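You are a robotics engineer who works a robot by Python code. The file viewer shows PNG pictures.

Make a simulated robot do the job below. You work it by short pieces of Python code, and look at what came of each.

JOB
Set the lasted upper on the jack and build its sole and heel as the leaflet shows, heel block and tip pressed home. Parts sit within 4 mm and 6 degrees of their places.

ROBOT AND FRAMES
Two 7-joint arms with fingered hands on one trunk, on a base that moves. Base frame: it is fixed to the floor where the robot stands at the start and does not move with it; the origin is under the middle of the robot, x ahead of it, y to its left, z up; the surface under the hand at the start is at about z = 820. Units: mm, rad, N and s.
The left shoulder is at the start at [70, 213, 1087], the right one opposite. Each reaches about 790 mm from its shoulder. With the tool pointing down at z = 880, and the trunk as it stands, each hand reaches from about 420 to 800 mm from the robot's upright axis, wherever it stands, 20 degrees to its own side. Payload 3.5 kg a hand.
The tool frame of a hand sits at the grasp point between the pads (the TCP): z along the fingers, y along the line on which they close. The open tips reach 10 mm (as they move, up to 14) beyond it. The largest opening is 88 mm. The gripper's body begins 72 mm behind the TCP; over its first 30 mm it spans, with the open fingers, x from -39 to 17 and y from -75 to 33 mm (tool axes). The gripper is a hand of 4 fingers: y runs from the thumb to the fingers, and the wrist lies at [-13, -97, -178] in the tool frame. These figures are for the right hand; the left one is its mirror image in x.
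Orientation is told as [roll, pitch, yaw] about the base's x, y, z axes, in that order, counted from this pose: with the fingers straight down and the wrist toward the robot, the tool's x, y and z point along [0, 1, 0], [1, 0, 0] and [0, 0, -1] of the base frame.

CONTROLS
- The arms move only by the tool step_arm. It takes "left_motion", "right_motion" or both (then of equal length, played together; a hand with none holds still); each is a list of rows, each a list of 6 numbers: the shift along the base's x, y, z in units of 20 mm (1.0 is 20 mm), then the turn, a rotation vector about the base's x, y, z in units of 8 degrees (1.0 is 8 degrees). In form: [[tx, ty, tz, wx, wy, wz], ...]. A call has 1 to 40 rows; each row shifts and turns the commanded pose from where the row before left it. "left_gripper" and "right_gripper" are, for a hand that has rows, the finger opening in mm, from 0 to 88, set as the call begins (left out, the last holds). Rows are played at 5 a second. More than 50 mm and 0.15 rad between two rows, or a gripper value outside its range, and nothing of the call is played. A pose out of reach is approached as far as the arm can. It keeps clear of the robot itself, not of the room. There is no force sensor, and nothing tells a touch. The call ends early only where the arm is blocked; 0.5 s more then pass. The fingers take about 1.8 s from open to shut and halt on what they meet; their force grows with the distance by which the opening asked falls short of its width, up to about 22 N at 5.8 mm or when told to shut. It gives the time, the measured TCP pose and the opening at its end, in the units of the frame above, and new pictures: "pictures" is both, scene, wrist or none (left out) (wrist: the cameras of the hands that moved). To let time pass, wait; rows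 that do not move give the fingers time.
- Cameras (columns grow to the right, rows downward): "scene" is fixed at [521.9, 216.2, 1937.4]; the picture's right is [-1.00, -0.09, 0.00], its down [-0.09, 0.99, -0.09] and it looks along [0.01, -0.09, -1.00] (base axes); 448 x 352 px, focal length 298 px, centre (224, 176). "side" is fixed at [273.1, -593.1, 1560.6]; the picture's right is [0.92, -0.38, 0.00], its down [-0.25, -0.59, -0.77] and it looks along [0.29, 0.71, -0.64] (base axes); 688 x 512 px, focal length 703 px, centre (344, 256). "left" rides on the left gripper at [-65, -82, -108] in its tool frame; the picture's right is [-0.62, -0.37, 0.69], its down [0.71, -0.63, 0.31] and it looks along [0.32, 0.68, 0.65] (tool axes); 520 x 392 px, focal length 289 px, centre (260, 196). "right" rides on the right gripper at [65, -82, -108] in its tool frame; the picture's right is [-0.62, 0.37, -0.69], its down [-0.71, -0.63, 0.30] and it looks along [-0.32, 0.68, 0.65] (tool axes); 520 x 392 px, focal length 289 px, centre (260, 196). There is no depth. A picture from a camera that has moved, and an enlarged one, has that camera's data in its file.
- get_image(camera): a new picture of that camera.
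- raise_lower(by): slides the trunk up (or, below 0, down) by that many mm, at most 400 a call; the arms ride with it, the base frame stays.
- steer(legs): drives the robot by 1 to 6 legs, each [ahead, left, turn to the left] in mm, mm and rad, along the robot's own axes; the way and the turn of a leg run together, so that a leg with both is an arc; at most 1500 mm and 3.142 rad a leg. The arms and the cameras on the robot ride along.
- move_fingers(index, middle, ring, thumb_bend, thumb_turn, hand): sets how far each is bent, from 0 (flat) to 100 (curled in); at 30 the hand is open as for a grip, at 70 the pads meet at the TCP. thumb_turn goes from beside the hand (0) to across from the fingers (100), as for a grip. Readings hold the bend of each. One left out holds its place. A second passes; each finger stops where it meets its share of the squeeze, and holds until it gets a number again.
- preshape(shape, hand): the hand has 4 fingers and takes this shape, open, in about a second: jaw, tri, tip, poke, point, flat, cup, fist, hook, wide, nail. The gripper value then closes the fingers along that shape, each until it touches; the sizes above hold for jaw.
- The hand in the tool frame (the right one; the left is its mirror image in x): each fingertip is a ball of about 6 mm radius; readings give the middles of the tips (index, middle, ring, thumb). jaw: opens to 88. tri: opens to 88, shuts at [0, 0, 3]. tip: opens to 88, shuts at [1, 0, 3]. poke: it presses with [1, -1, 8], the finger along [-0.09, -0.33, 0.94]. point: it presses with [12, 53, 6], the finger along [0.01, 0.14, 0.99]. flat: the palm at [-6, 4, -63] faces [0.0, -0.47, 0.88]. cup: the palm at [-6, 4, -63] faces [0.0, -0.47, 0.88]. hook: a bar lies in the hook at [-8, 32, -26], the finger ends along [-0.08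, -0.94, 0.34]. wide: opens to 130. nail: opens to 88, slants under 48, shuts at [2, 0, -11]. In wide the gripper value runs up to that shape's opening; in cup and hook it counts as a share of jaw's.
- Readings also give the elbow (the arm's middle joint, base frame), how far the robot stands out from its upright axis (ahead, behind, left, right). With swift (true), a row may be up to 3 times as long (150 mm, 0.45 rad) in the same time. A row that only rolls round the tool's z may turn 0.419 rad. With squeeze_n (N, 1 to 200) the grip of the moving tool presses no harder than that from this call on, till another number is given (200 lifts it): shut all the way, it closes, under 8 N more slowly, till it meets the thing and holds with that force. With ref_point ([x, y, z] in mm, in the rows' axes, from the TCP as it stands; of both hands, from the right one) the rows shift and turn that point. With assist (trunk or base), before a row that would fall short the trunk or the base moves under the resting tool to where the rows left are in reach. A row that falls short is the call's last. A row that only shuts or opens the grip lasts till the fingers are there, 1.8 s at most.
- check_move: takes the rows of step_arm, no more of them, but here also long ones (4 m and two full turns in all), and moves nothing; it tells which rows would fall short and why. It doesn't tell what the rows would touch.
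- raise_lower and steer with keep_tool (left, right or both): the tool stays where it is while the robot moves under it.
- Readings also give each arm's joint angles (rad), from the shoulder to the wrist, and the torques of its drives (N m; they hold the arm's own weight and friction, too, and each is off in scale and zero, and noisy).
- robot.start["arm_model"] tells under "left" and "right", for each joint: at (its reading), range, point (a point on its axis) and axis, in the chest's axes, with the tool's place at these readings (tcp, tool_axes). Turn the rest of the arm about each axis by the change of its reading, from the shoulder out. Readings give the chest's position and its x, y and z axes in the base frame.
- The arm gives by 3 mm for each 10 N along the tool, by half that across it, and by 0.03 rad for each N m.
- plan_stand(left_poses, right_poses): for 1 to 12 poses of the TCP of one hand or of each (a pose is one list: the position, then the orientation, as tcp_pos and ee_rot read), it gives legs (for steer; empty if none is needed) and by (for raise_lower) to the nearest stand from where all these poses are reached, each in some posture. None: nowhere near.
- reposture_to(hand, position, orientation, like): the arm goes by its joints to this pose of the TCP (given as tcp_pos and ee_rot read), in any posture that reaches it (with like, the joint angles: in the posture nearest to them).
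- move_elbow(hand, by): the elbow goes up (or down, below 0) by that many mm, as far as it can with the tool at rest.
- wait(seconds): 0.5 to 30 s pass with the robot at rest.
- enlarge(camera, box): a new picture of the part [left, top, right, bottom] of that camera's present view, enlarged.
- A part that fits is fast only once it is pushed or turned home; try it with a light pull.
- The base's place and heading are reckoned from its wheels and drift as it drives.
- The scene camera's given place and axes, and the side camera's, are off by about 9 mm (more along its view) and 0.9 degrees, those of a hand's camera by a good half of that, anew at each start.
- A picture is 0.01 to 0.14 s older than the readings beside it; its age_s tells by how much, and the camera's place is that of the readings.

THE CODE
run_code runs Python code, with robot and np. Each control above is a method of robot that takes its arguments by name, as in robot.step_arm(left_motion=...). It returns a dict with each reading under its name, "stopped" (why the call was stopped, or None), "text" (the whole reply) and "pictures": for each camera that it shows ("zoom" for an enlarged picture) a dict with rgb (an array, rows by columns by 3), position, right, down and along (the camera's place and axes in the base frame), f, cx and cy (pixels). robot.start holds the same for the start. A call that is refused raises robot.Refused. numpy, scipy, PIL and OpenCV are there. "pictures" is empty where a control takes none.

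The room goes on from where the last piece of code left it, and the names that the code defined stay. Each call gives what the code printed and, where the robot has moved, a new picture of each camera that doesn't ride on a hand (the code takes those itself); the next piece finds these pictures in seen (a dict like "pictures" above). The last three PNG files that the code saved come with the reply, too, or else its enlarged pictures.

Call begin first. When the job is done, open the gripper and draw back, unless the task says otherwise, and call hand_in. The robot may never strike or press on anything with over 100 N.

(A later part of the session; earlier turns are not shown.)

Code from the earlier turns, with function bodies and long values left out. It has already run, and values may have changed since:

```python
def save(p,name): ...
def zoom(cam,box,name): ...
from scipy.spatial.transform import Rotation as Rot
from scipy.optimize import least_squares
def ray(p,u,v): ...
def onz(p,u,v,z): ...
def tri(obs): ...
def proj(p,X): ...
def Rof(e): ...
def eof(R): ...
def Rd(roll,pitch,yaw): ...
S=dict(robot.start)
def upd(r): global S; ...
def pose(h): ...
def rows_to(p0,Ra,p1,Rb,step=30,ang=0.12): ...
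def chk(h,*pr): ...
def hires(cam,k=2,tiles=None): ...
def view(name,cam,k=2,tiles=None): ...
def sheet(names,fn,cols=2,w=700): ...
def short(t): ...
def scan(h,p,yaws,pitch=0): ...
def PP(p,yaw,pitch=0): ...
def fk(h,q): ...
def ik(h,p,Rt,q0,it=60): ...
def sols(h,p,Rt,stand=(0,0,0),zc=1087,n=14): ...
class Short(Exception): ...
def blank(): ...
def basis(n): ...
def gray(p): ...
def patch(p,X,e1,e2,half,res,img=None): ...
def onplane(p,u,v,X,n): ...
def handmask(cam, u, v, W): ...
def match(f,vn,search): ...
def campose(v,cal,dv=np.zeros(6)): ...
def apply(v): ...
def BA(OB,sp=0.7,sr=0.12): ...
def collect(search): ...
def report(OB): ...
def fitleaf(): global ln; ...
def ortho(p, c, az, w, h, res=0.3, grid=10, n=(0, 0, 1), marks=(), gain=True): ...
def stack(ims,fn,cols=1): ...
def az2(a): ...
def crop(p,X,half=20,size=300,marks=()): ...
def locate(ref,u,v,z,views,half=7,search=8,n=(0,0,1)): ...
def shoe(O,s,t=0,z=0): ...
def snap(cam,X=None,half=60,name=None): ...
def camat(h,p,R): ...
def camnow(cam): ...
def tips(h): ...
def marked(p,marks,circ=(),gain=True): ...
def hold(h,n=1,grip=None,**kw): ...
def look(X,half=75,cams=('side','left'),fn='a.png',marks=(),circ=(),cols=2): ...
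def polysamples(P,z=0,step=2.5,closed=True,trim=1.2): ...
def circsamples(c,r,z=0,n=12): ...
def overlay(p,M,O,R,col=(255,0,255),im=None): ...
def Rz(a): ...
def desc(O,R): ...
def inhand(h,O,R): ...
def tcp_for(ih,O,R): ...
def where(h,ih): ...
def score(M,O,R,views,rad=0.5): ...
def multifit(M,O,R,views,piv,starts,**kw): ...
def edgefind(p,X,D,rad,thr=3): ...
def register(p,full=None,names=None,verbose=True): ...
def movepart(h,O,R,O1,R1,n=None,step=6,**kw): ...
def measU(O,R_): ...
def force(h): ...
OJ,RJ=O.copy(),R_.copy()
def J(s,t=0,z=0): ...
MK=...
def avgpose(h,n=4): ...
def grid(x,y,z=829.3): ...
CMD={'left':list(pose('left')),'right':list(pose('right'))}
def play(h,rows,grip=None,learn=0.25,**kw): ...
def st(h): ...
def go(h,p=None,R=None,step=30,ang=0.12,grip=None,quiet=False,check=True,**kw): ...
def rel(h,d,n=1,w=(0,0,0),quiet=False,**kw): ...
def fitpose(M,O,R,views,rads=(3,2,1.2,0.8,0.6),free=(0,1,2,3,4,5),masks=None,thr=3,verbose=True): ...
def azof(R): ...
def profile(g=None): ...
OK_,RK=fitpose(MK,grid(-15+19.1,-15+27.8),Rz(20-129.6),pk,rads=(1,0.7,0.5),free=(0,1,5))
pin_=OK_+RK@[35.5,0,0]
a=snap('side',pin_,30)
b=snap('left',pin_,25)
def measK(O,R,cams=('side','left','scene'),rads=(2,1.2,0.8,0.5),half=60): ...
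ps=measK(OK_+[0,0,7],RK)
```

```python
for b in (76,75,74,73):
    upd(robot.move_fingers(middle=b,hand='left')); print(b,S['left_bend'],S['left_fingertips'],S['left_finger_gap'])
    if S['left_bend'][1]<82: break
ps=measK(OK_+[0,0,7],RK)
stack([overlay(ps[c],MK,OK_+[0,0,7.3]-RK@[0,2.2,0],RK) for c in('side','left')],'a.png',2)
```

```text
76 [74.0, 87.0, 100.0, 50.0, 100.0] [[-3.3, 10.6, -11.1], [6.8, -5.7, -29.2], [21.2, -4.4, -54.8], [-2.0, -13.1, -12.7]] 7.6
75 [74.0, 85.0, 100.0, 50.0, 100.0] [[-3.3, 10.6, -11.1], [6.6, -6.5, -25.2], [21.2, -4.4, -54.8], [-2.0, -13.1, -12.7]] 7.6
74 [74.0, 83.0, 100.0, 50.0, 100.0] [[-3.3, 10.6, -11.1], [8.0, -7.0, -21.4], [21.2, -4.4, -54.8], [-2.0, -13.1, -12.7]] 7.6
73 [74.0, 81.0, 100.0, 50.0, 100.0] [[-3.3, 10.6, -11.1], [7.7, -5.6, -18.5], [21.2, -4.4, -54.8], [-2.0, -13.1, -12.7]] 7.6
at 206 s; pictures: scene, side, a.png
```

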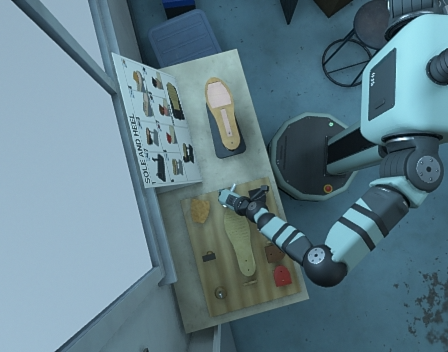

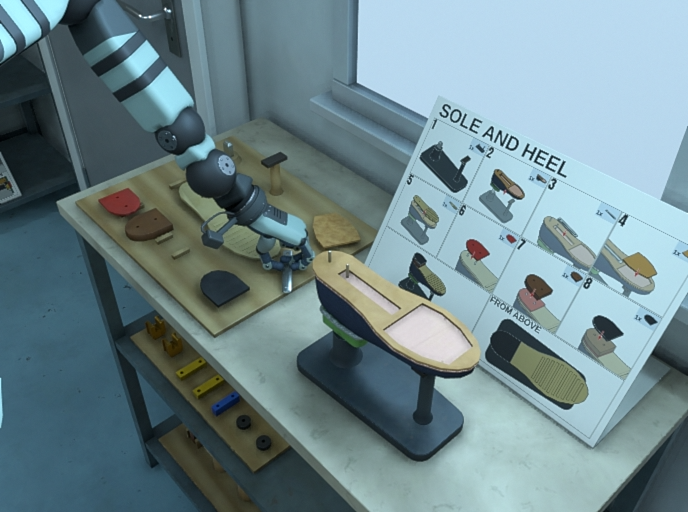

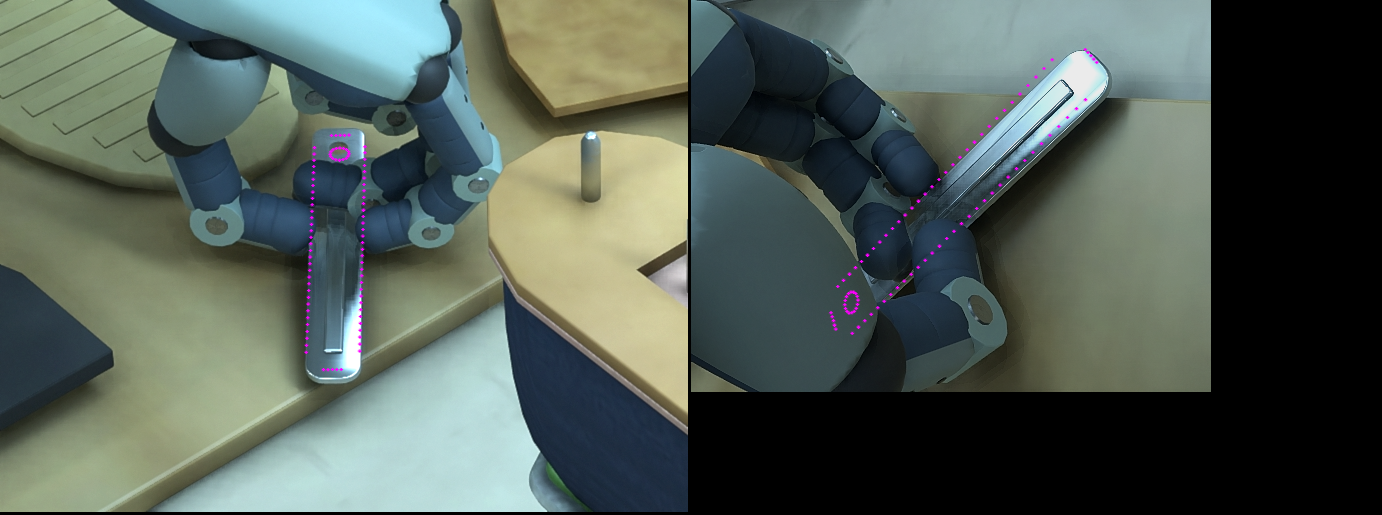

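```python
upd(robot.wait(seconds=1.5)); print(S['left_bend'],S['left_fingertips'])
rel('left',(0,0,15),4); print(S['left_bend'],S['left_fingertips'])
ps=measK(OK_+[0,0,22],RK)
cr={c:crop(ps[c],OK_+RK@[40,0,0]+[0,0,21],52,620) for c in ps}
stack([cr[c][0] for c in('side','left','scene')],'a.png',3)
```

```text
[74.0, 81.0, 100.0, 50.0, 100.0] [[-3.3, 10.6, -11.1], [7.7, -5.6, -18.5], [21.2, -4.4, -54.8], [-2.0, -13.1, -12.7]]
left [507.8 194.1 846.8] [  0.11  -1.38 -19.88] cmd [508.59 194.14 846.87] gap 7.6 tq [11.29 -1.84  4.59 -0.39 -0.78]
[74.0, 81.0, 100.0, 50.0, 100.0] [[-3.3, 10.6, -11.1], [7.7, -5.6, -18.5], [21.2, -4.4, -54.8], [-2.0, -13.1, -12.7]]
at 208 s; pictures: scene, side, a.png
```

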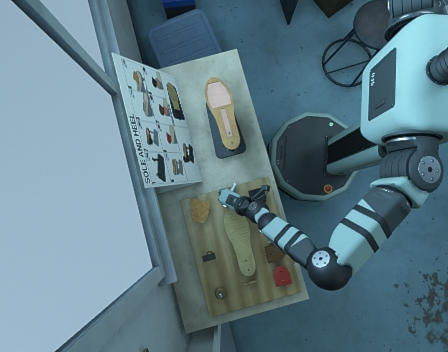

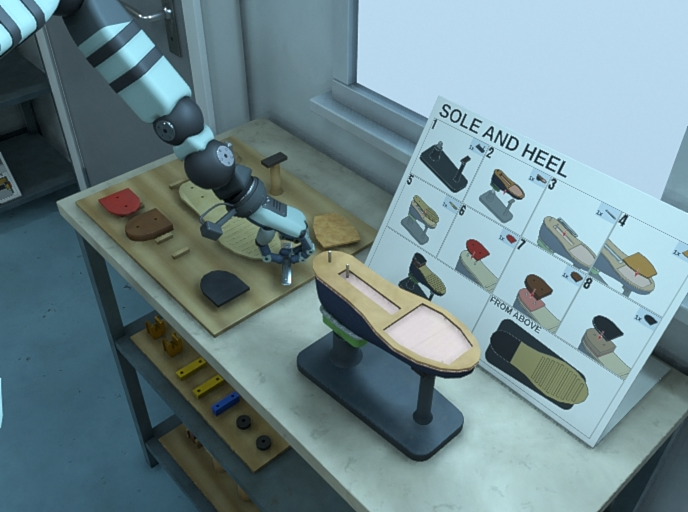

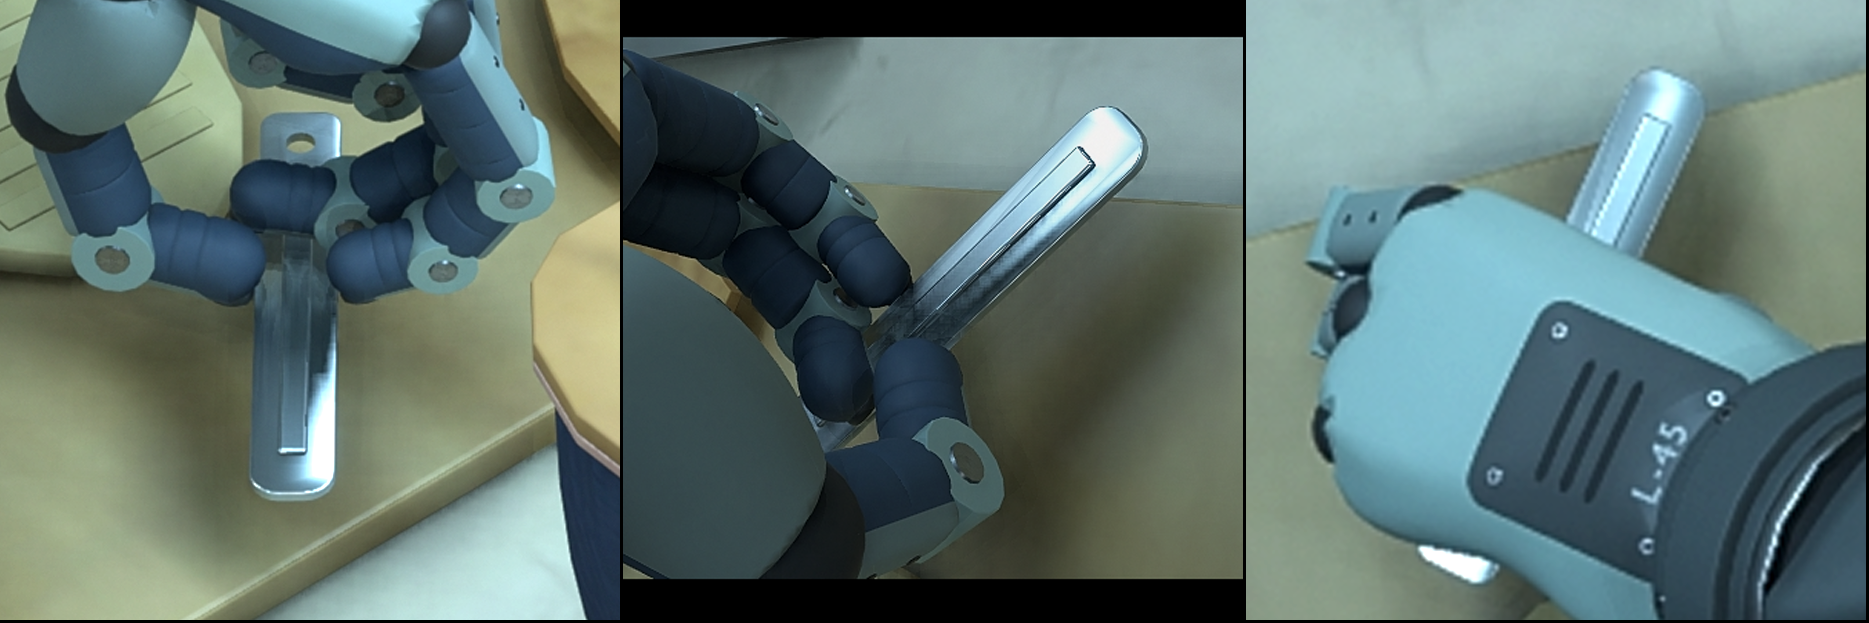

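```python
def pnp(obs,O,R,free=(0,1,2,3,4,5),w=0.05):
    free=list(free); cen=np.mean([o[1] for o in obs],0)
    def ps_(xx):
        x=np.zeros(6); x[free]=xx; Rn=R@Rot.from_rotvec(x[3:]/57.3).as_matrix(); return O+R@cen+x[:3]-Rn@cen,Rn
    def res(x):
        o,r=ps_(x); out=[x*w]
        for p,m,uv in obs:
            X=o+r@np.array(m,float); out.append((proj(p,X)-uv)*((X-p['position'])@p['along'])/p['f'])
        return np.concatenate(out)
    s=least_squares(res,np.zeros(len(free))); print('res',s.fun[len(free):]); return ps_(s.x)
cs,cl,cc=cr['side'][1],cr['left'][1],cr['scene'][1]
ob=[(cs,(0,0,0),(300.5,142)),(cs,(75.3,0,.8),(292,451)),(cs,(83.4,0,0),(292,492)),(cl,(75.3,0,.8),(464,156)),(cl,(83.4,0,0),(504,122)),(cc,(75.3,0,.8),(410,120)),(cc,(83.4,0,0),(422,70)),(cc,(-7.7,0,0),(206,569))]
O,R_=pnp(ob,OK_+[0,0,22],RK,free=(0,1,2,4,5)); print(desc(O,R_))
def inhand(h,O,R):
    p,Rt=CMD[h]; return Rt.T@(O-p),Rt.T@R
def where(h,ih):
    p,Rt=CMD[h]; return p+Rt@ih[0],Rt@ih[1]
def movepart(h,O,R,O1,R1,n=None,step=6,**kw):
    p,Rt=CMD[h]; D=R1@R.T; p1=np.array(O1)+D@(p-O); w=Rot.from_matrix(D).as_rotvec(degrees=True)
    if n is None: n=int(max(2,np.ceil(np.linalg.norm(p1-p)/step),np.ceil(np.linalg.norm(w)/2)))
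    return rel(h,p1-p,n,w,**kw)
IH=inhand('left',O,R_); print(IH[0])
PIN1,PIN2=J(0.8,-0.2,17.2),J(33.7,-0.2,17.2)
pt,Rt=tcp_for(IH,PIN2+[0,0,14],RJ); print(pt,np.degrees(eof(Rt)))
print(short(chk('left',((505,190,1030),Rd(0,0,0)),(pt+[0,0,20],Rt),(pt-[0,0,30],Rt))['text']))
go('left',(505,195,930),step=12); go('left',(500,170,1035),Rd(0,0,0),step=12,ang=0.05); go('left',pt+[0,0,20],Rt,step=12,ang=0.05); go('left',pt,Rt,step=6)
print(S['left_bend'],S['left_fingertips'])
O,R_=where('left',IH); ps=measK(O,R_); register(ps['left'],full=snap('left'))
cr={c:crop(ps[c],O+R_@[35,0,-5],56,620) for c in ps}
stack([overlay(cr[c][1],MK,O,R_) for c in('side','left','scene')],'a.png',3)
```

```text
res [-0.05  0.01  0.59  0.12  0.54 -0.19 -0.24  0.37  0.03  0.07 -0.12 -0.6   1.11  0.58  0.06 -0.07]
O [517.14 224.95 854.82] roll,pitch,az [   0.02    3.15 -109.47]
[31.89 -2.32 -7.98]
[ 536.84  -32.67 1007.13] [-3.02 -1.47 19.23]
ok
left [503.8 194.4 930.3] [  0.11  -1.38 -19.88] cmd [504.7  194.85 930.08] gap 7.6 tq [10.56 -4.53  5.48 -0.99 -0.77]
left [ 501.5  169.  1036.3] [-0.17  0.17 -0.06] cmd [ 500.38  169.75 1035.32] gap 7.6 tq [ 9.9  -4.98  5.41 -2.12 -0.45]
left [ 535.9  -31.6 1026.2] [-3.15 -1.72 19.08] cmd [ 536.61  -32.4  1026.9 ] gap 7.5 tq [13.55  2.54  3.68 -2.4   0.29]
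left [ 537.4  -31.4 1005.6] [-2.98 -1.6  19.02] cmd [ 536.98  -32.35 1006.75] gap 7.5 tq [13.47  1.79  3.81 -2.54  0.33]
[74.0, 81.0, 100.0, 50.0, 100.0] [[-3.3, 10.6, -11.1], [7.7, -5.6, -18.5], [21.2, -4.4, -54.8], [-1.9, -11.8, -11.9]]
register 34 [ 1.01  0.78 -0.02  0.2  -0.01  0.  ] med 0.11426447191792988
at 218 s; pictures: scene, side, a.png
```

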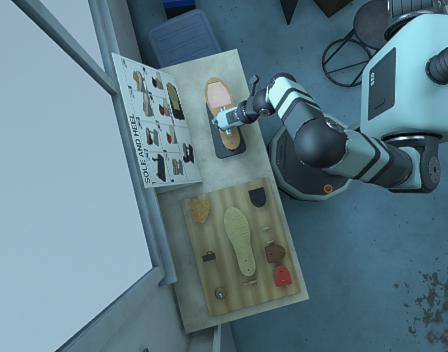

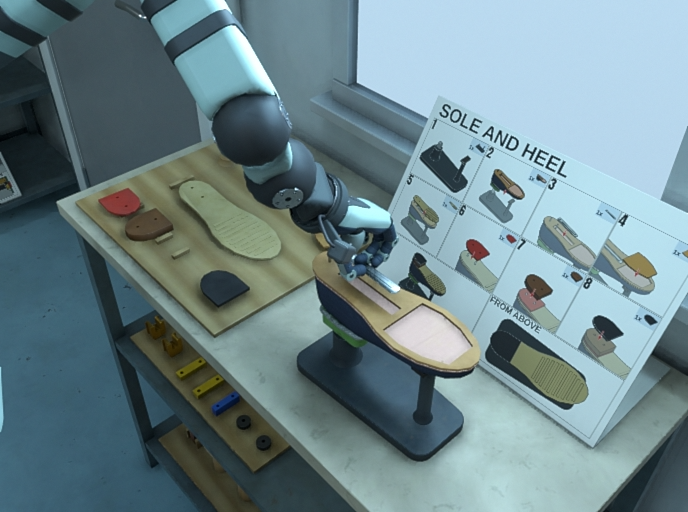

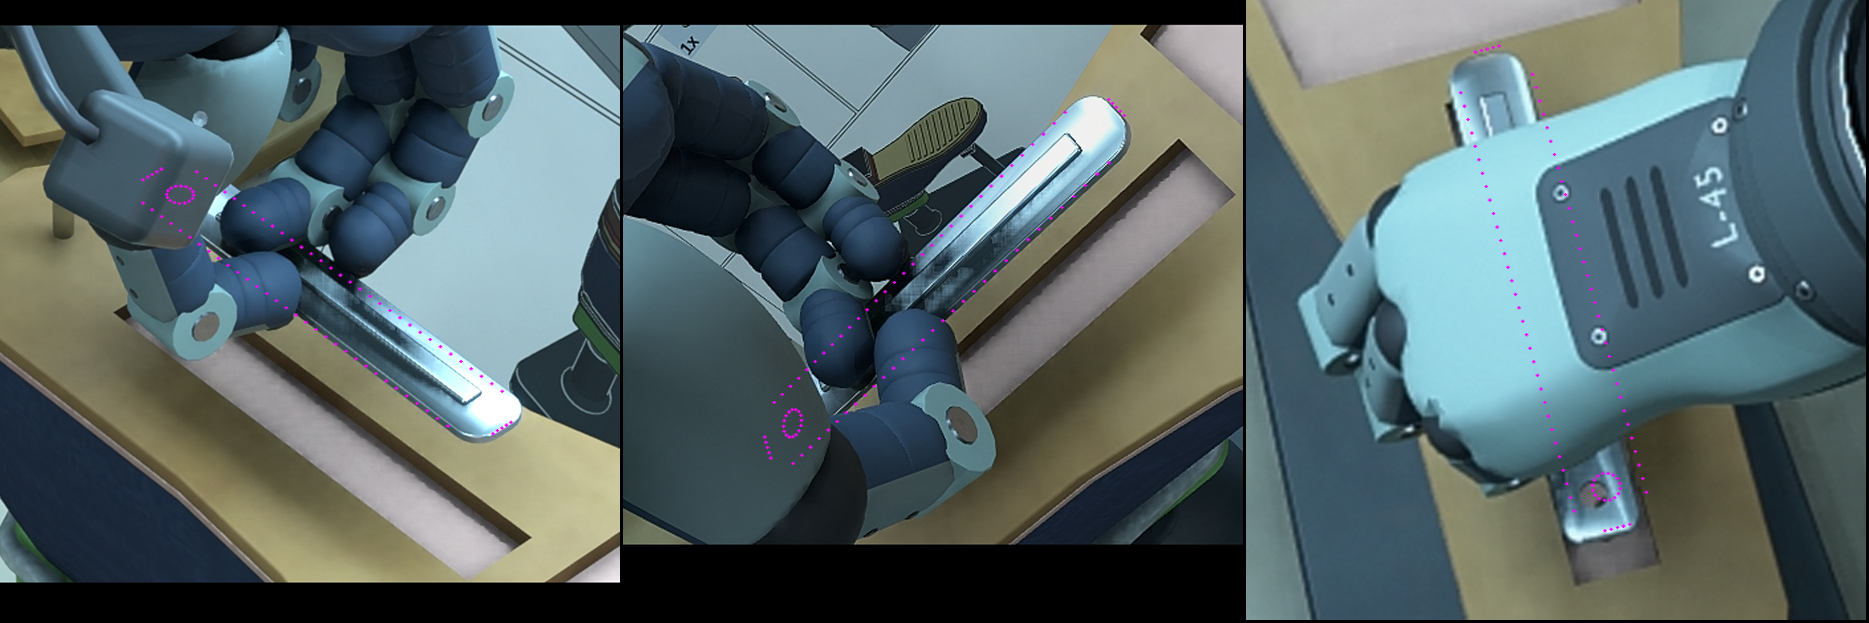

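```python
cs,cl,cc=cr['side'][1],cr['left'][1],cr['scene'][1]
ob=[(cs,(75.3,0,.8),(471,397)),(cl,(75.3,0,.8),(452,141.5)),(cl,(83.4,0,0),(495,108)),(cc,(0,0,0),(348,494)),(cc,(75.3,0,.8),(247,96)),(cc,(83.4,0,0),(236,56)),(cc,(-7.7,0,0),(357,538))]
O,R_=pnp(ob,O,R_,free=(0,1,2,4,5),w=0.2); print(desc(O,R_),RJ.T@(O-PIN2))
MK2=np.vstack([MK,polysamples([(50,-2.3),(75.3,-2.3),(75.3,2.3),(50,2.3)],z=0.8,closed=False,step=1.5,trim=0.6)])
mk=[MK2[:,0]>48,MK2[:,0]>44,(MK2[:,0]<6)|(MK2[:,0]>70)]
vw=lambda ps:[ps['side'],ps['left'],ps['scene']]
O2,R2=fitpose(MK2,O,R_,vw(ps),rads=(0.7,0.5),masks=mk,free=(0,1,2,3,4,5)); print(desc(O2,R2),RJ.T@(O2-PIN2))
IH=inhand('left',O,R_)
movepart('left',O,R_,PIN2+[0,0,5.5],RJ,n=4,learn=0)
O,R_=where('left',IH); ps=measK(O,R_); register(ps['left'],full=snap('left'))
O2,R2=fitpose(MK2,O,R_,vw(ps),rads=(1.2,0.7,0.5),masks=mk,free=(0,1,2,5)); print(desc(O2,R2),RJ.T@(O2-PIN2))
cr={c:crop(ps[c],O+R_@[35,0,-5],56,620) for c in ps}; cr['scene']=crop(ps['scene'],PIN2,14,620)
stack([overlay(cr[c][1],MK2,O2,R2) for c in('side','left')]+[marked(cr['scene'][1],[PIN2,O2])],'a.png',3)
```

```text
res [ 0.09  0.61 -0.11  0.01 -0.74  0.08 -0.14  0.16  0.07  0.    0.14 -0.18  0.1  -0.38]
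O [ 526.26   -1.35 1011.66] roll,pitch,az [  0.01  -0.15 -71.42] [-0.78  2.8  12.3 ]
fit n [66, 68, 51] of 127 med 0.19 inl 0.73 dx [ 0.06  0.17  0.51 -0.95  5.02  0.65]
O [ 525.89   -1.33 1012.68] roll,pitch,az [ -5.04   0.58 -70.79] [-0.93  2.46 13.32]
left [ 534.6  -34.8 1000.4] [-2.75 -1.38 20.4 ] cmd [535.19 -33.79 999.82] gap 7.5 tq [12.97  1.74  3.91 -2.68  0.46]
register 33 [ 1.28  0.89  0.37  0.13 -0.04 -0.  ] med 0.13373660058631268
fit n [66, 66, 51] of 127 med 0.24 inl 0.62 dx [-0.03 -0.22  0.77  0.78]
O [ 523.33   -3.43 1005.63] roll,pitch,az [ -0.02   0.07 -69.53] [ 0.19 -0.65  6.27]
at 219 s; pictures: scene, side, a.png
```

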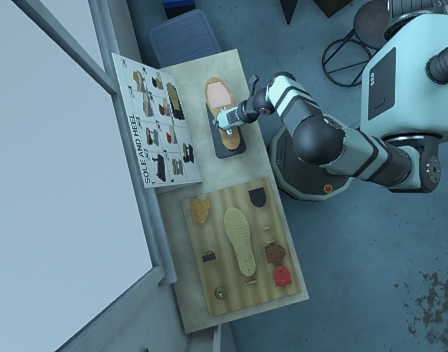

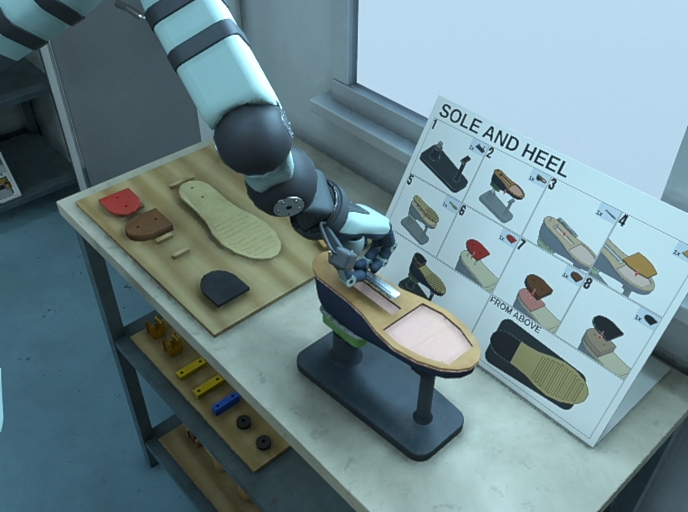

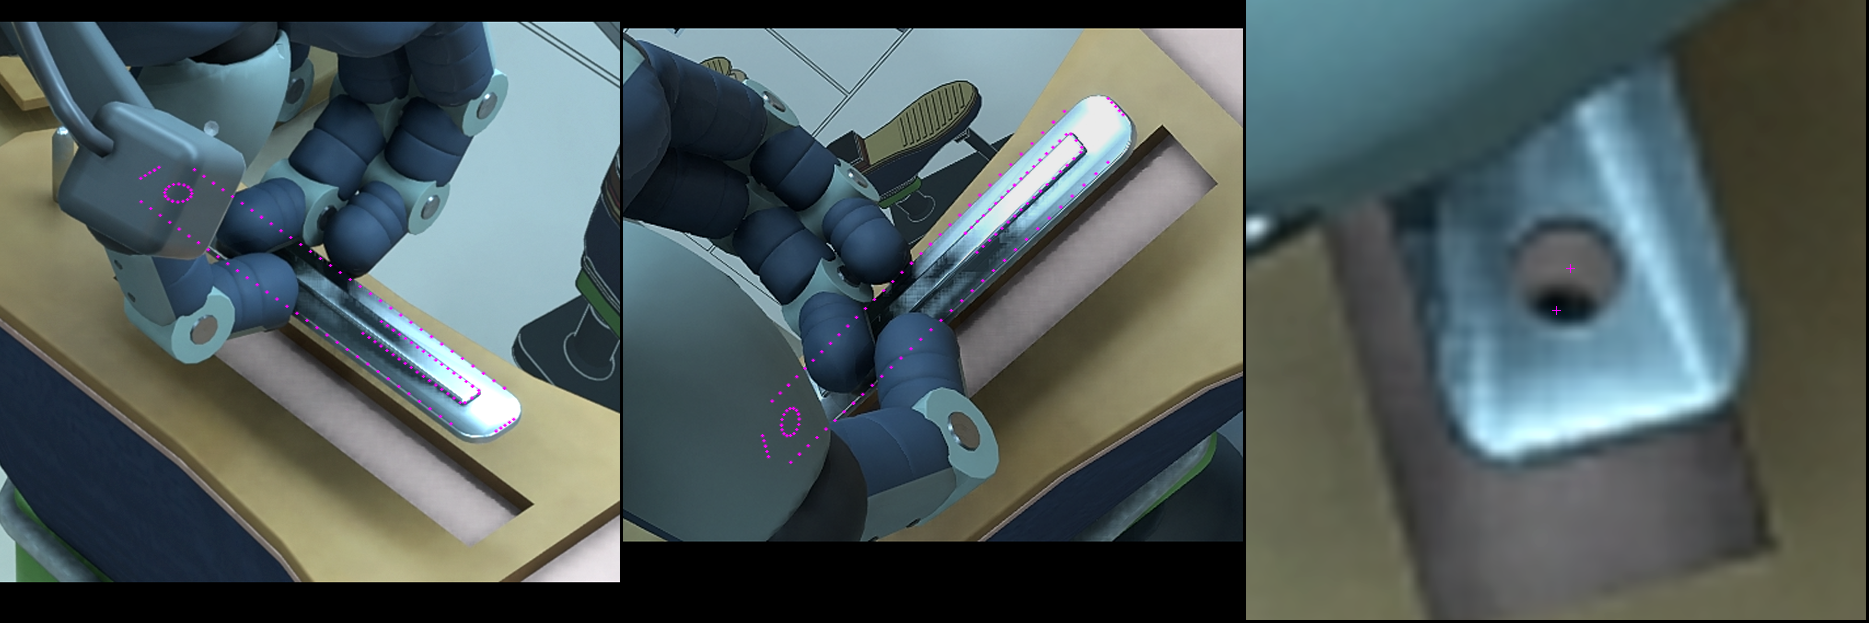

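```python
O,R_=O2+RJ@[0,0.3,0],R2; IH=inhand('left',O,R_)
movepart('left',O,R_,PIN2+[0,0,-5],Rz(0.2)@RJ,n=8,learn=0)
O,R_=where('left',IH); ps=measK(O,R_); register(ps['left'],full=snap('left'))
O2,R2=fitpose(MK2,O,R_,vw(ps),rads=(1.2,0.7,0.5),masks=mk,free=(0,1,2,5)); print(desc(O2,R2),RJ.T@(O2-PIN2))
cr={c:crop(ps[c],O+R_@[35,0,-5],56,500) for c in ps}; cr['scene']=crop(ps['scene'],PIN2,14,500)
stack([overlay(cr[c][1],MK2,O2,R2) for c in('side','left')]+[marked(cr['scene'][1],[PIN2,O2])],'a.png',3)
```

```text
left [535.6 -34.1 988.6] [-2.69 -1.2  19.94] cmd [535.14 -33.6  988.55] gap 7.5 tq [13.21  1.64  3.66 -2.55  0.37]
register 29 [ 0.76  1.05 -0.48  0.14  0.04  0.01] med 0.13979055538957183
fit n [66, 67, 51] of 127 med 0.20 inl 0.72 dx [-0.3  -0.38 -0.59  0.06]
O [523.54  -3.42 993.77] roll,pitch,az [ -0.02   0.07 -70.05] [ 0.27 -0.45 -5.59]
at 221 s; pictures: scene, side, a.png
```

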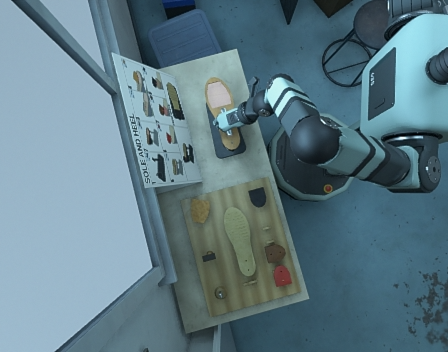

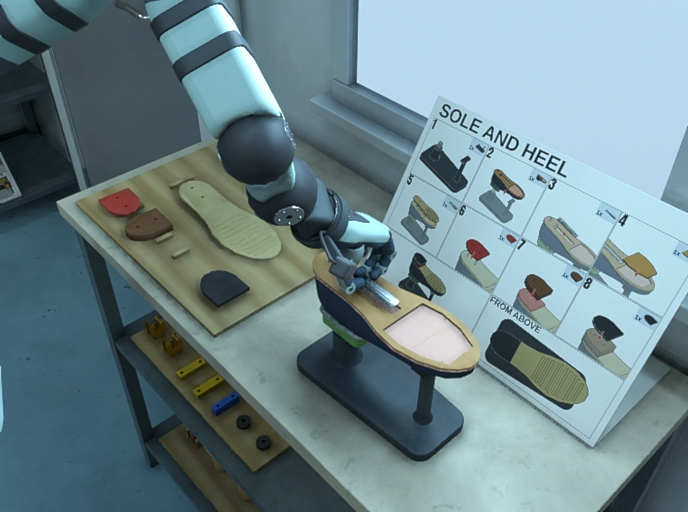

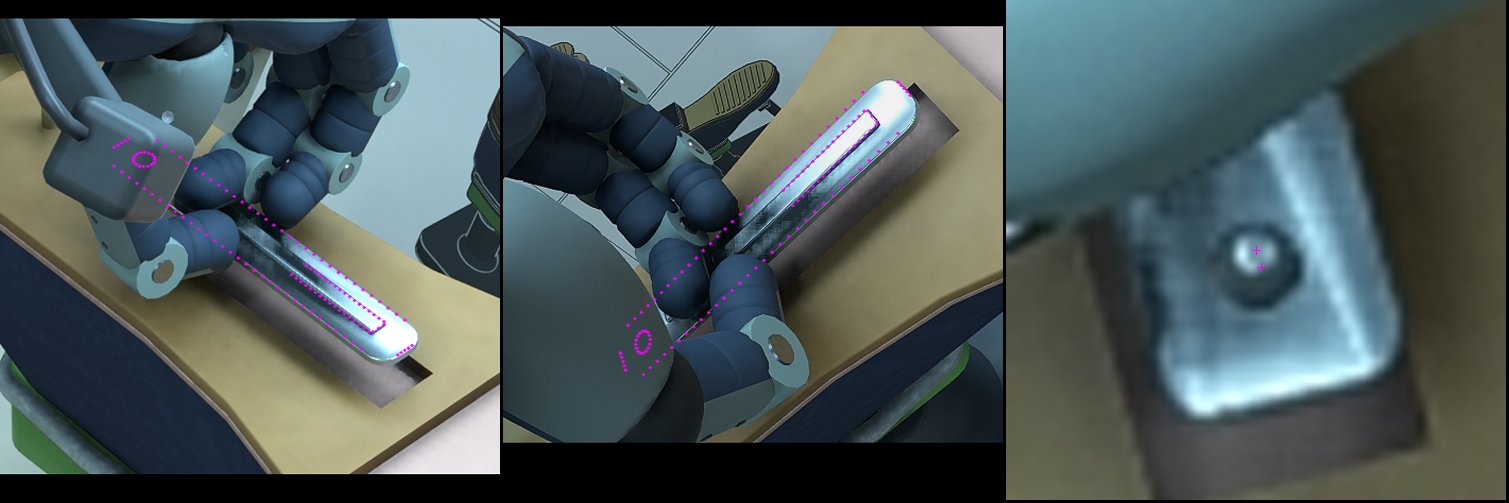

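```python
rel('left',RJ@[0,0.2,-6.5],5,learn=0); t0=S['left_joint torques'][0]
for i in range(3):
    rel('left',(0,0,-1.0),2,learn=0)
    if S['left_joint torques'][0]<t0-0.8: break
rel('left',(0,0,0.7),1,learn=0)
a=snap('left',J(90,0,0),50)
hold('left',5,20); st('left'); print(S['left_shape'],S['left_fingertips'])
rel('left',(0,0,45),5)
ps=measK(J(33.7,0,-1.5),RJ); register(ps['left'],full=snap('left'))
stack([marked(a,[]),marked(ps['left'],[]),marked(ps['side'],[])],'a.png',3)
```

```text
left [535.8 -33.1 981.8] [-2.69 -1.2  19.94] cmd [535.32 -33.53 982.05] gap 7.5 tq [13.4   1.56  3.68 -2.41  0.36]
left [534.4 -33.5 980.1] [-2.69 -1.2  19.94] cmd [535.32 -33.53 981.05] gap 7.5 tq [13.04  1.57  3.64 -2.44  0.39]
left [535.  -33.7 980.4] [-2.69 -1.2  19.94] cmd [535.32 -33.53 980.05] gap 7.5 tq [13.17  1.55  3.6  -2.5   0.36]
left [535.7 -34.  980.3] [-2.69 -1.2  19.94] cmd [535.32 -33.53 979.05] gap 7.5 tq [13.21  1.51  3.58 -2.49  0.36]
left [533.9 -34.7 980.4] [-2.69 -1.2  19.94] cmd [535.32 -33.53 979.75] gap 7.5 tq [13.34  1.56  3.75 -2.51  0.5 ]
left [534.1 -34.9 980.5] [-2.69 -1.2  19.94] cmd [535.32 -33.53 979.75] gap 19.7 tq [13.39  1.97  3.65 -2.27  0.39]
nail [[-1.2, 15.1, -11.8], [8.5, -4.5, -37.9], [20.6, -6.6, -47.3], [-2.0, -17.4, -10.6]]
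left [ 535.1  -35.5 1024.2] [-2.69 -1.2  19.94] cmd [ 535.27  -34.02 1024.61] gap 20.2 tq [12.91  2.2   3.73 -2.9   0.39]
register 40 [-0.03 -0.24  0.29  0.16 -0.01 -0.04] med 0.13872871142817206
at 228 s; pictures: scene, side
```

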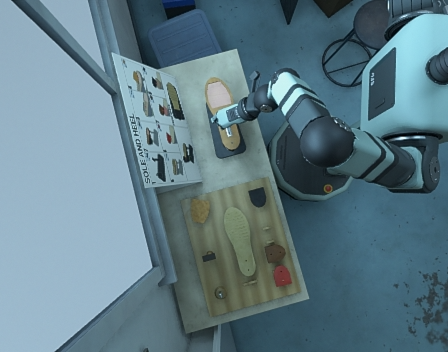

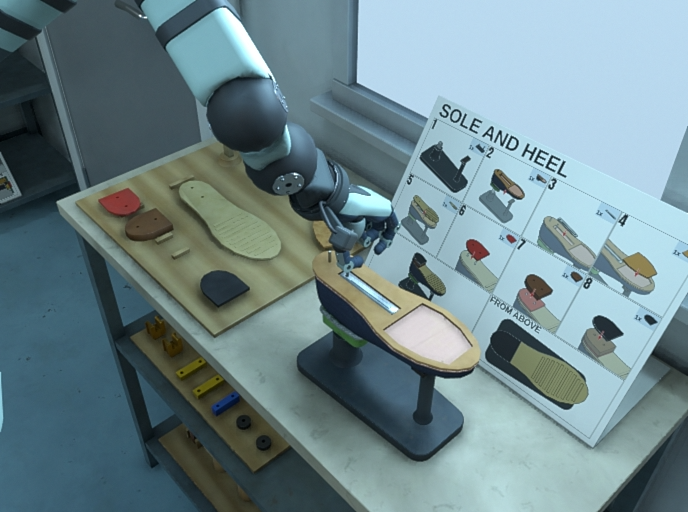

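```python
go('left',(500,150,1040),Rd(0,0,0)); go('left',(520,330,1000),Rd(0,10,-20))
a=snap('side',J(70,0,0),62); b=snap('scene',J(70,0,0),62)
O2,R2=fitpose(MK2,J(33.7,-.2,-1.5),RJ,[a,b],rads=(1.2,0.7,0.5),free=(0,1,2,4,5)); print(desc(O2,R2),RJ.T@(O2-OJ))
stack([marked(a,[]),ortho(b,J(70,0,0),-70.3,120,40,res=0.2)],'b.png',2)
Cc=np.array([608,259,837.5])
pc=[snap('side',Cc,65),snap('scene',Cc,65),snap('left',Cc,65)]
stack([ortho(q,Cc,86,110,90,res=0.2,grid=10) for q in pc],'a.png',3)
```

```text
left [ 499.1  150.9 1041.9] [-0.17 -0.06 -0.23] cmd [ 499.78  150.23 1040.47] gap 20.2 tq [ 9.86 -4.84  5.44 -2.08 -0.27]
left [520.  329.5 998.2] [  0.17  10.03 -19.82] cmd [520.   329.88 999.55] gap 20.2 tq [10.59 -8.35  5.78 -2.55 -0.61]
fit n [127, 124] of 127 med 0.13 inl 0.78 dx [-0.37  0.34 -0.12  1.58  0.12]
O [523.42  -2.69 980.92] roll,pitch,az [ -1.51   0.6  -70.19] [33.25 -0.52 -1.24]
at 233 s; pictures: scene, side, b.png, a.png
```

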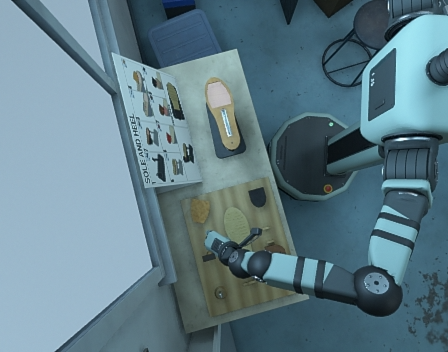

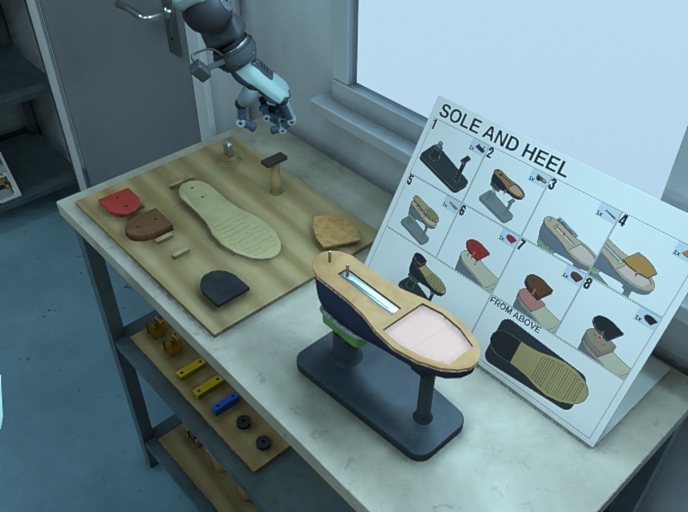

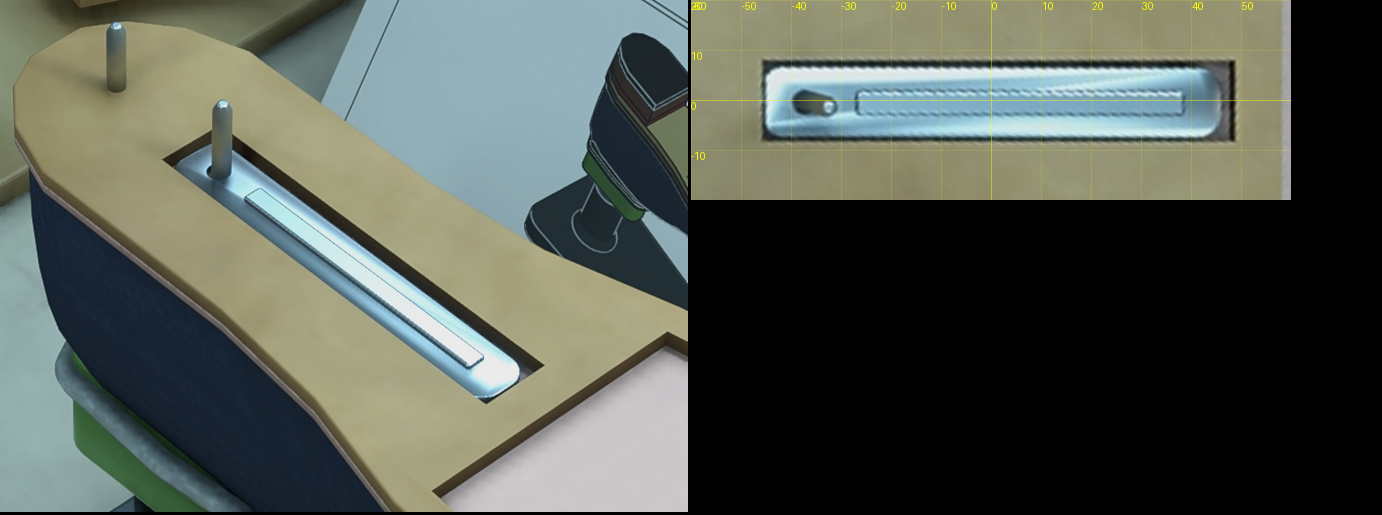

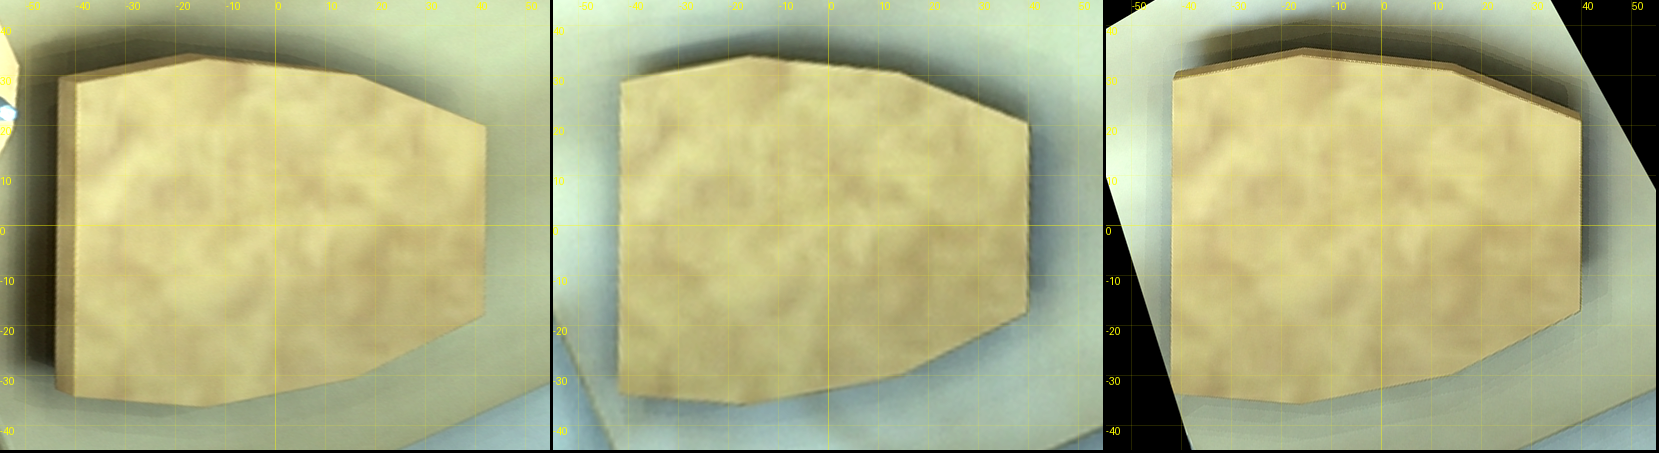

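```python
CORK=np.array([(-42,29.5),(-15.7,34),(14,30.8),(39.8,20.7),(39.8,-17.2),(14,-30),(-15.7,-35.7),(-42,-33.5)])[::-1]
MC=polysamples(CORK)
OC,RC=fitpose(MC,[608,259,838.9],Rz(86),pc,rads=(1.2,0.7,0.5)); print(desc(OC,RC))
RC=Rz(azof(RC))
upd(robot.preshape(shape='tri',hand='left')); hold('left',6,68); print(S['left_fingertips']); hold('left',4,84); print(S['left_fingertips'])
Rg=Rd(0,0,azof(RC)-90); pg=OC+RC@[-8,-0.6,0]; pg[2]=839.7
cen=OC+RC@[-3,-0.8,0]; D=Rz(-90); p2=cen+D@(pg-cen)
print(pg,p2,short(chk('left',(pg+[0,0,60],Rg),(pg,Rg),(p2,D@Rg),(p2+[0,0,60],D@Rg))['text']))
go('left',pg+[0,0,100],Rg); go('left',pg+[0,0,25],Rg,step=20); go('left',pg,Rg,step=6)
T=tips('left')
ps=look(pg,60,cams=('side','left'),circ=[T[0],T[1],T[3]])
```

```text
fit n [105, 105, 47] of 105 med 0.11 inl 0.85 dx [ 0.22  0.2   0.13 -0.02  0.61 -0.05]
O [608.22 259.2  839.03] roll,pitch,az [ 0.6   0.07 85.95]
[[-6.2, 39.4, 2.7], [7.5, 39.7, 3.3], [20.6, -6.6, -47.3], [-0.6, -41.4, 1.3]]
[[-6.6, 48.4, 3.8], [8.1, 47.8, 2.9], [20.6, -6.6, -47.3], [0.2, -48.0, 0.9]]
[608.25 251.18 839.7 ] [603.83 256.7  839.7 ]  row 7, 8 (row 7: the arm is stretched; short by 2.0 mm and 0.349 rad; the last pose is in reach with the trunk moved by -50.0 mm)
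left [609.4 250.3 938.9] [-0.23  0.   -4.18] cmd [608.54 250.96 939.5 ] gap 78.7 tq [13.81 -2.7   5.11 -1.96 -0.79]
left [607.3 250.9 865.6] [-0.23  0.11 -4.18] cmd [608.02 251.11 864.93] gap 78.7 tq [14.43 -1.06  4.53 -1.9  -0.66]
left [608.2 252.1 839.7] [-0.23  0.11 -4.18] cmd [608.24 251.41 839.7 ] gap 78.7 tq [14.05 -0.34  4.15 -1.97 -0.76]
at 246 s; pictures: scene, side, a.png
```

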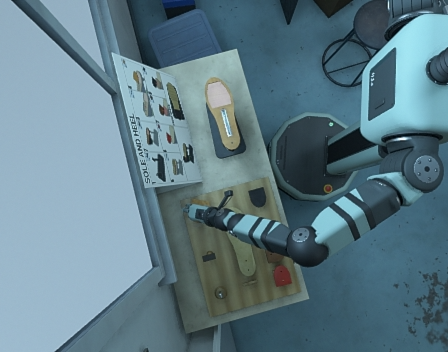

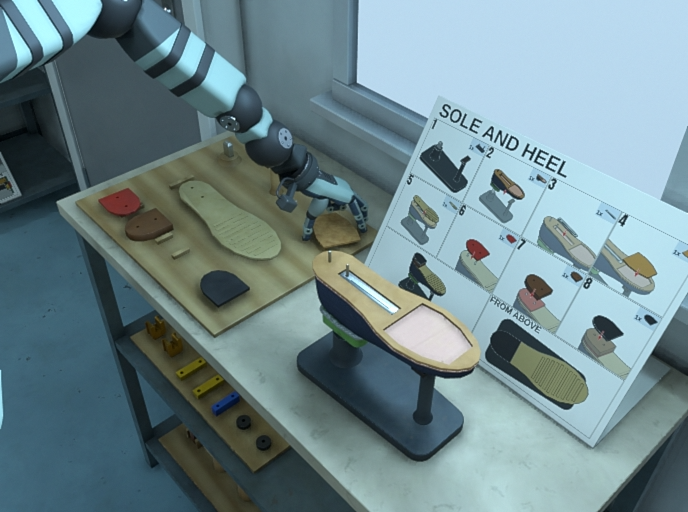

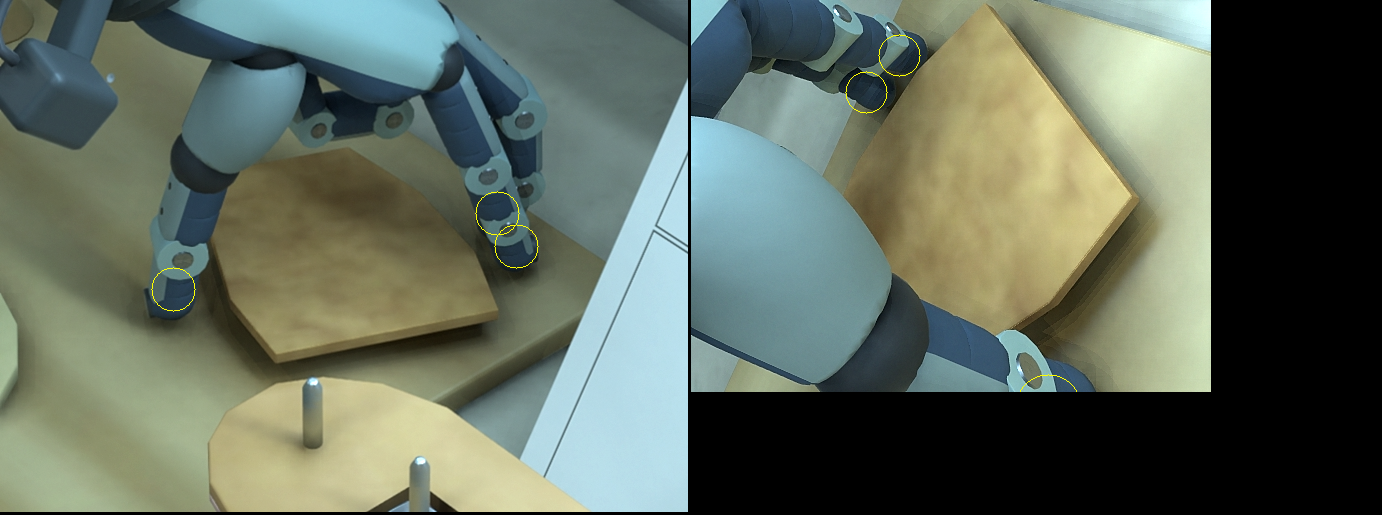

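```python
go('left',pg+[0,0,110],Rg,step=20)
def trunk(by):
    r=upd(robot.raise_lower(by=by)); print(r['stopped'],S['chest position'])
    for h in('left','right'): CMD[h]=list(pose(h))
trunk(-80)
print(short(chk('left',(pg,Rg),(p2,D@Rg),(p2+[0,0,60],D@Rg))['text']))
go('left',pg+[0,0,20],Rg,step=10); go('left',pg+[0,0,10],Rg,step=6); go('left',pg,Rg,step=6)
hold('left',6,0,squeeze_n=6); st('left'); print(S['left_fingertips'])
ps=look(pg,60,cams=('side','left'))
```

```text
left [608.3 250.7 948.7] [-0.23  0.06 -4.07] cmd [608.27 251.06 949.45] gap 78.7 tq [12.92 -4.09  5.4  -2.58 -0.69]
None [26.4, -97.9, 1162.2]
ok
left [607.2 250.1 860.1] [ 0.34 -0.11 -3.67] cmd [607.99 250.91 859.8 ] gap 78.7 tq [13.98 -2.85  5.28 -2.03 -0.78]
left [608.7 251.1 849.3] [ 0.34 -0.11 -3.67] cmd [608.37 251.16 849.6 ] gap 78.7 tq [13.74 -2.58  5.23 -2.07 -0.77]
left [608.8 252.5 837.9] [ 0.34 -0.11 -3.67] cmd [608.39 251.51 839.25] gap 78.7 tq [13.95 -2.95  5.23 -2.11 -0.77]
left [608.9 252.2 838.3] [ 0.34 -0.11 -3.67] cmd [608.39 251.51 839.25] gap 56.1 tq [13.55 -2.78  5.17 -2.15 -0.69]
[[-8.3, 36.4, 3.4], [7.5, 30.8, 3.6], [20.8, -4.9, -52.3], [1.2, -34.0, 3.2]]
at 253 s; pictures: scene, side, a.png
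```

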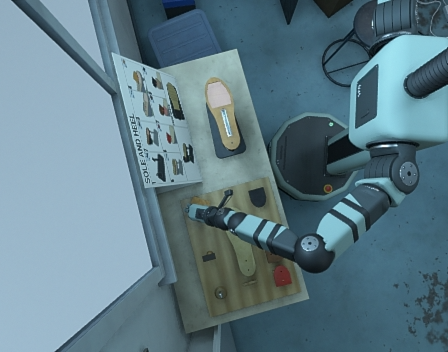

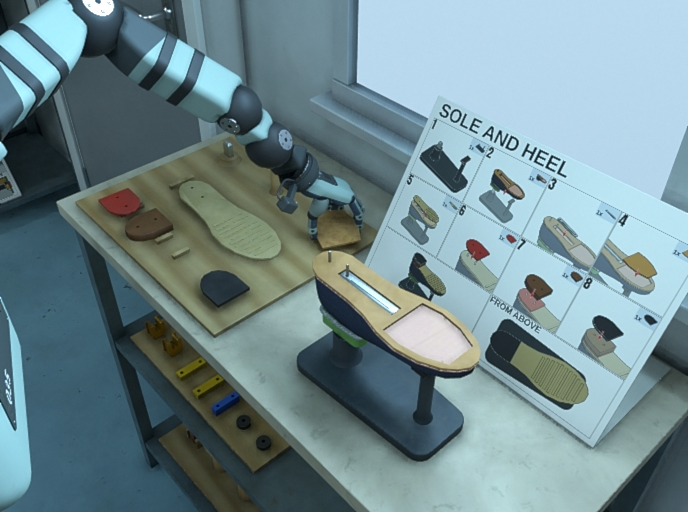

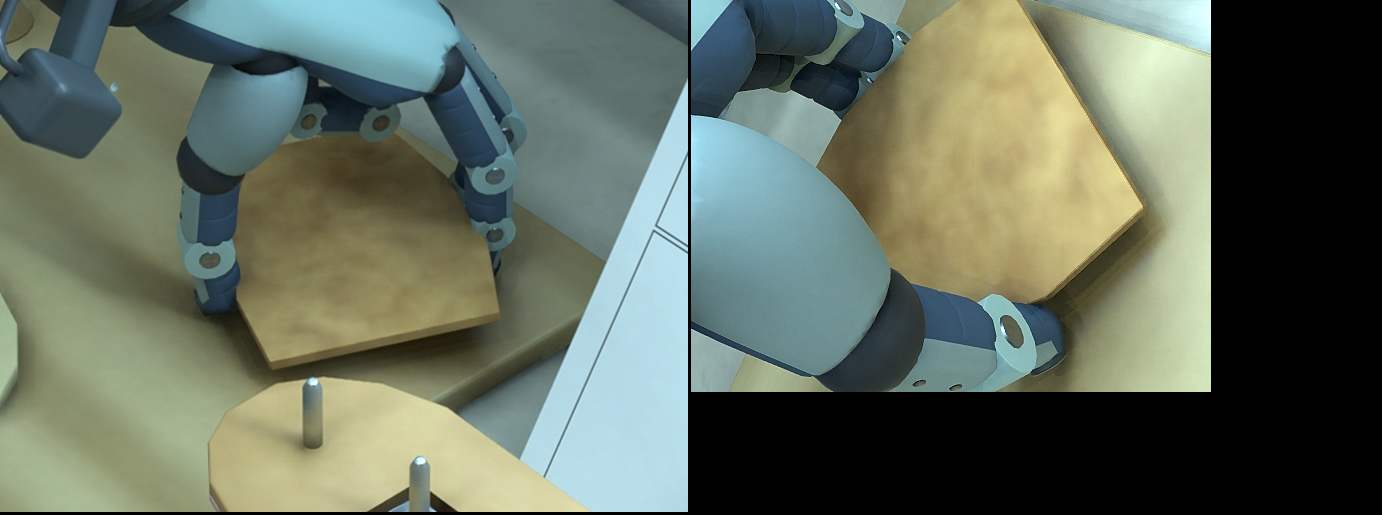

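```python
hold('left',5,82); st('left')
rel('left',(0,0,2.7),2,learn=0)
pc=[snap('side',Cc,65),snap('left',Cc,65)]
O,R_=multifit(MC,OC,RC,pc,np.zeros(3),[(a,b,0,0,0,c) for a in(-3,0,3) for b in(-3,0,3) for c in(0,)],rads=(2,1.2,0.7,0.5),free=(0,1,5)); print(desc(O,R_))
T=tips('left')
stack([overlay(q,MC,O,R_,im=marked(q,[],[T[0],T[1],T[3]])) for q in pc],'a.png',2)
```

```text
left [608.9 252.2 838.3] [ 0.34 -0.11 -3.67] cmd [608.39 251.51 839.25] gap 78.4 tq [13.61 -2.83  5.23 -2.12 -0.69]
left [609.8 250.9 841.6] [ 0.34 -0.23 -3.67] cmd [608.39 251.51 841.95] gap 78.4 tq [13.7  -2.77  5.22 -2.01 -0.63]
score 133 of 210
fit n [105, 60] of 105 med 0.08 inl 0.97 dx [-0.59 -1.45  1.28  0.06  0.8  -0.02]
O [610.2  253.1  840.31] roll,pitch,az [ 0.79  0.09 79.37]
at 256 s; pictures: scene, side, a.png
```

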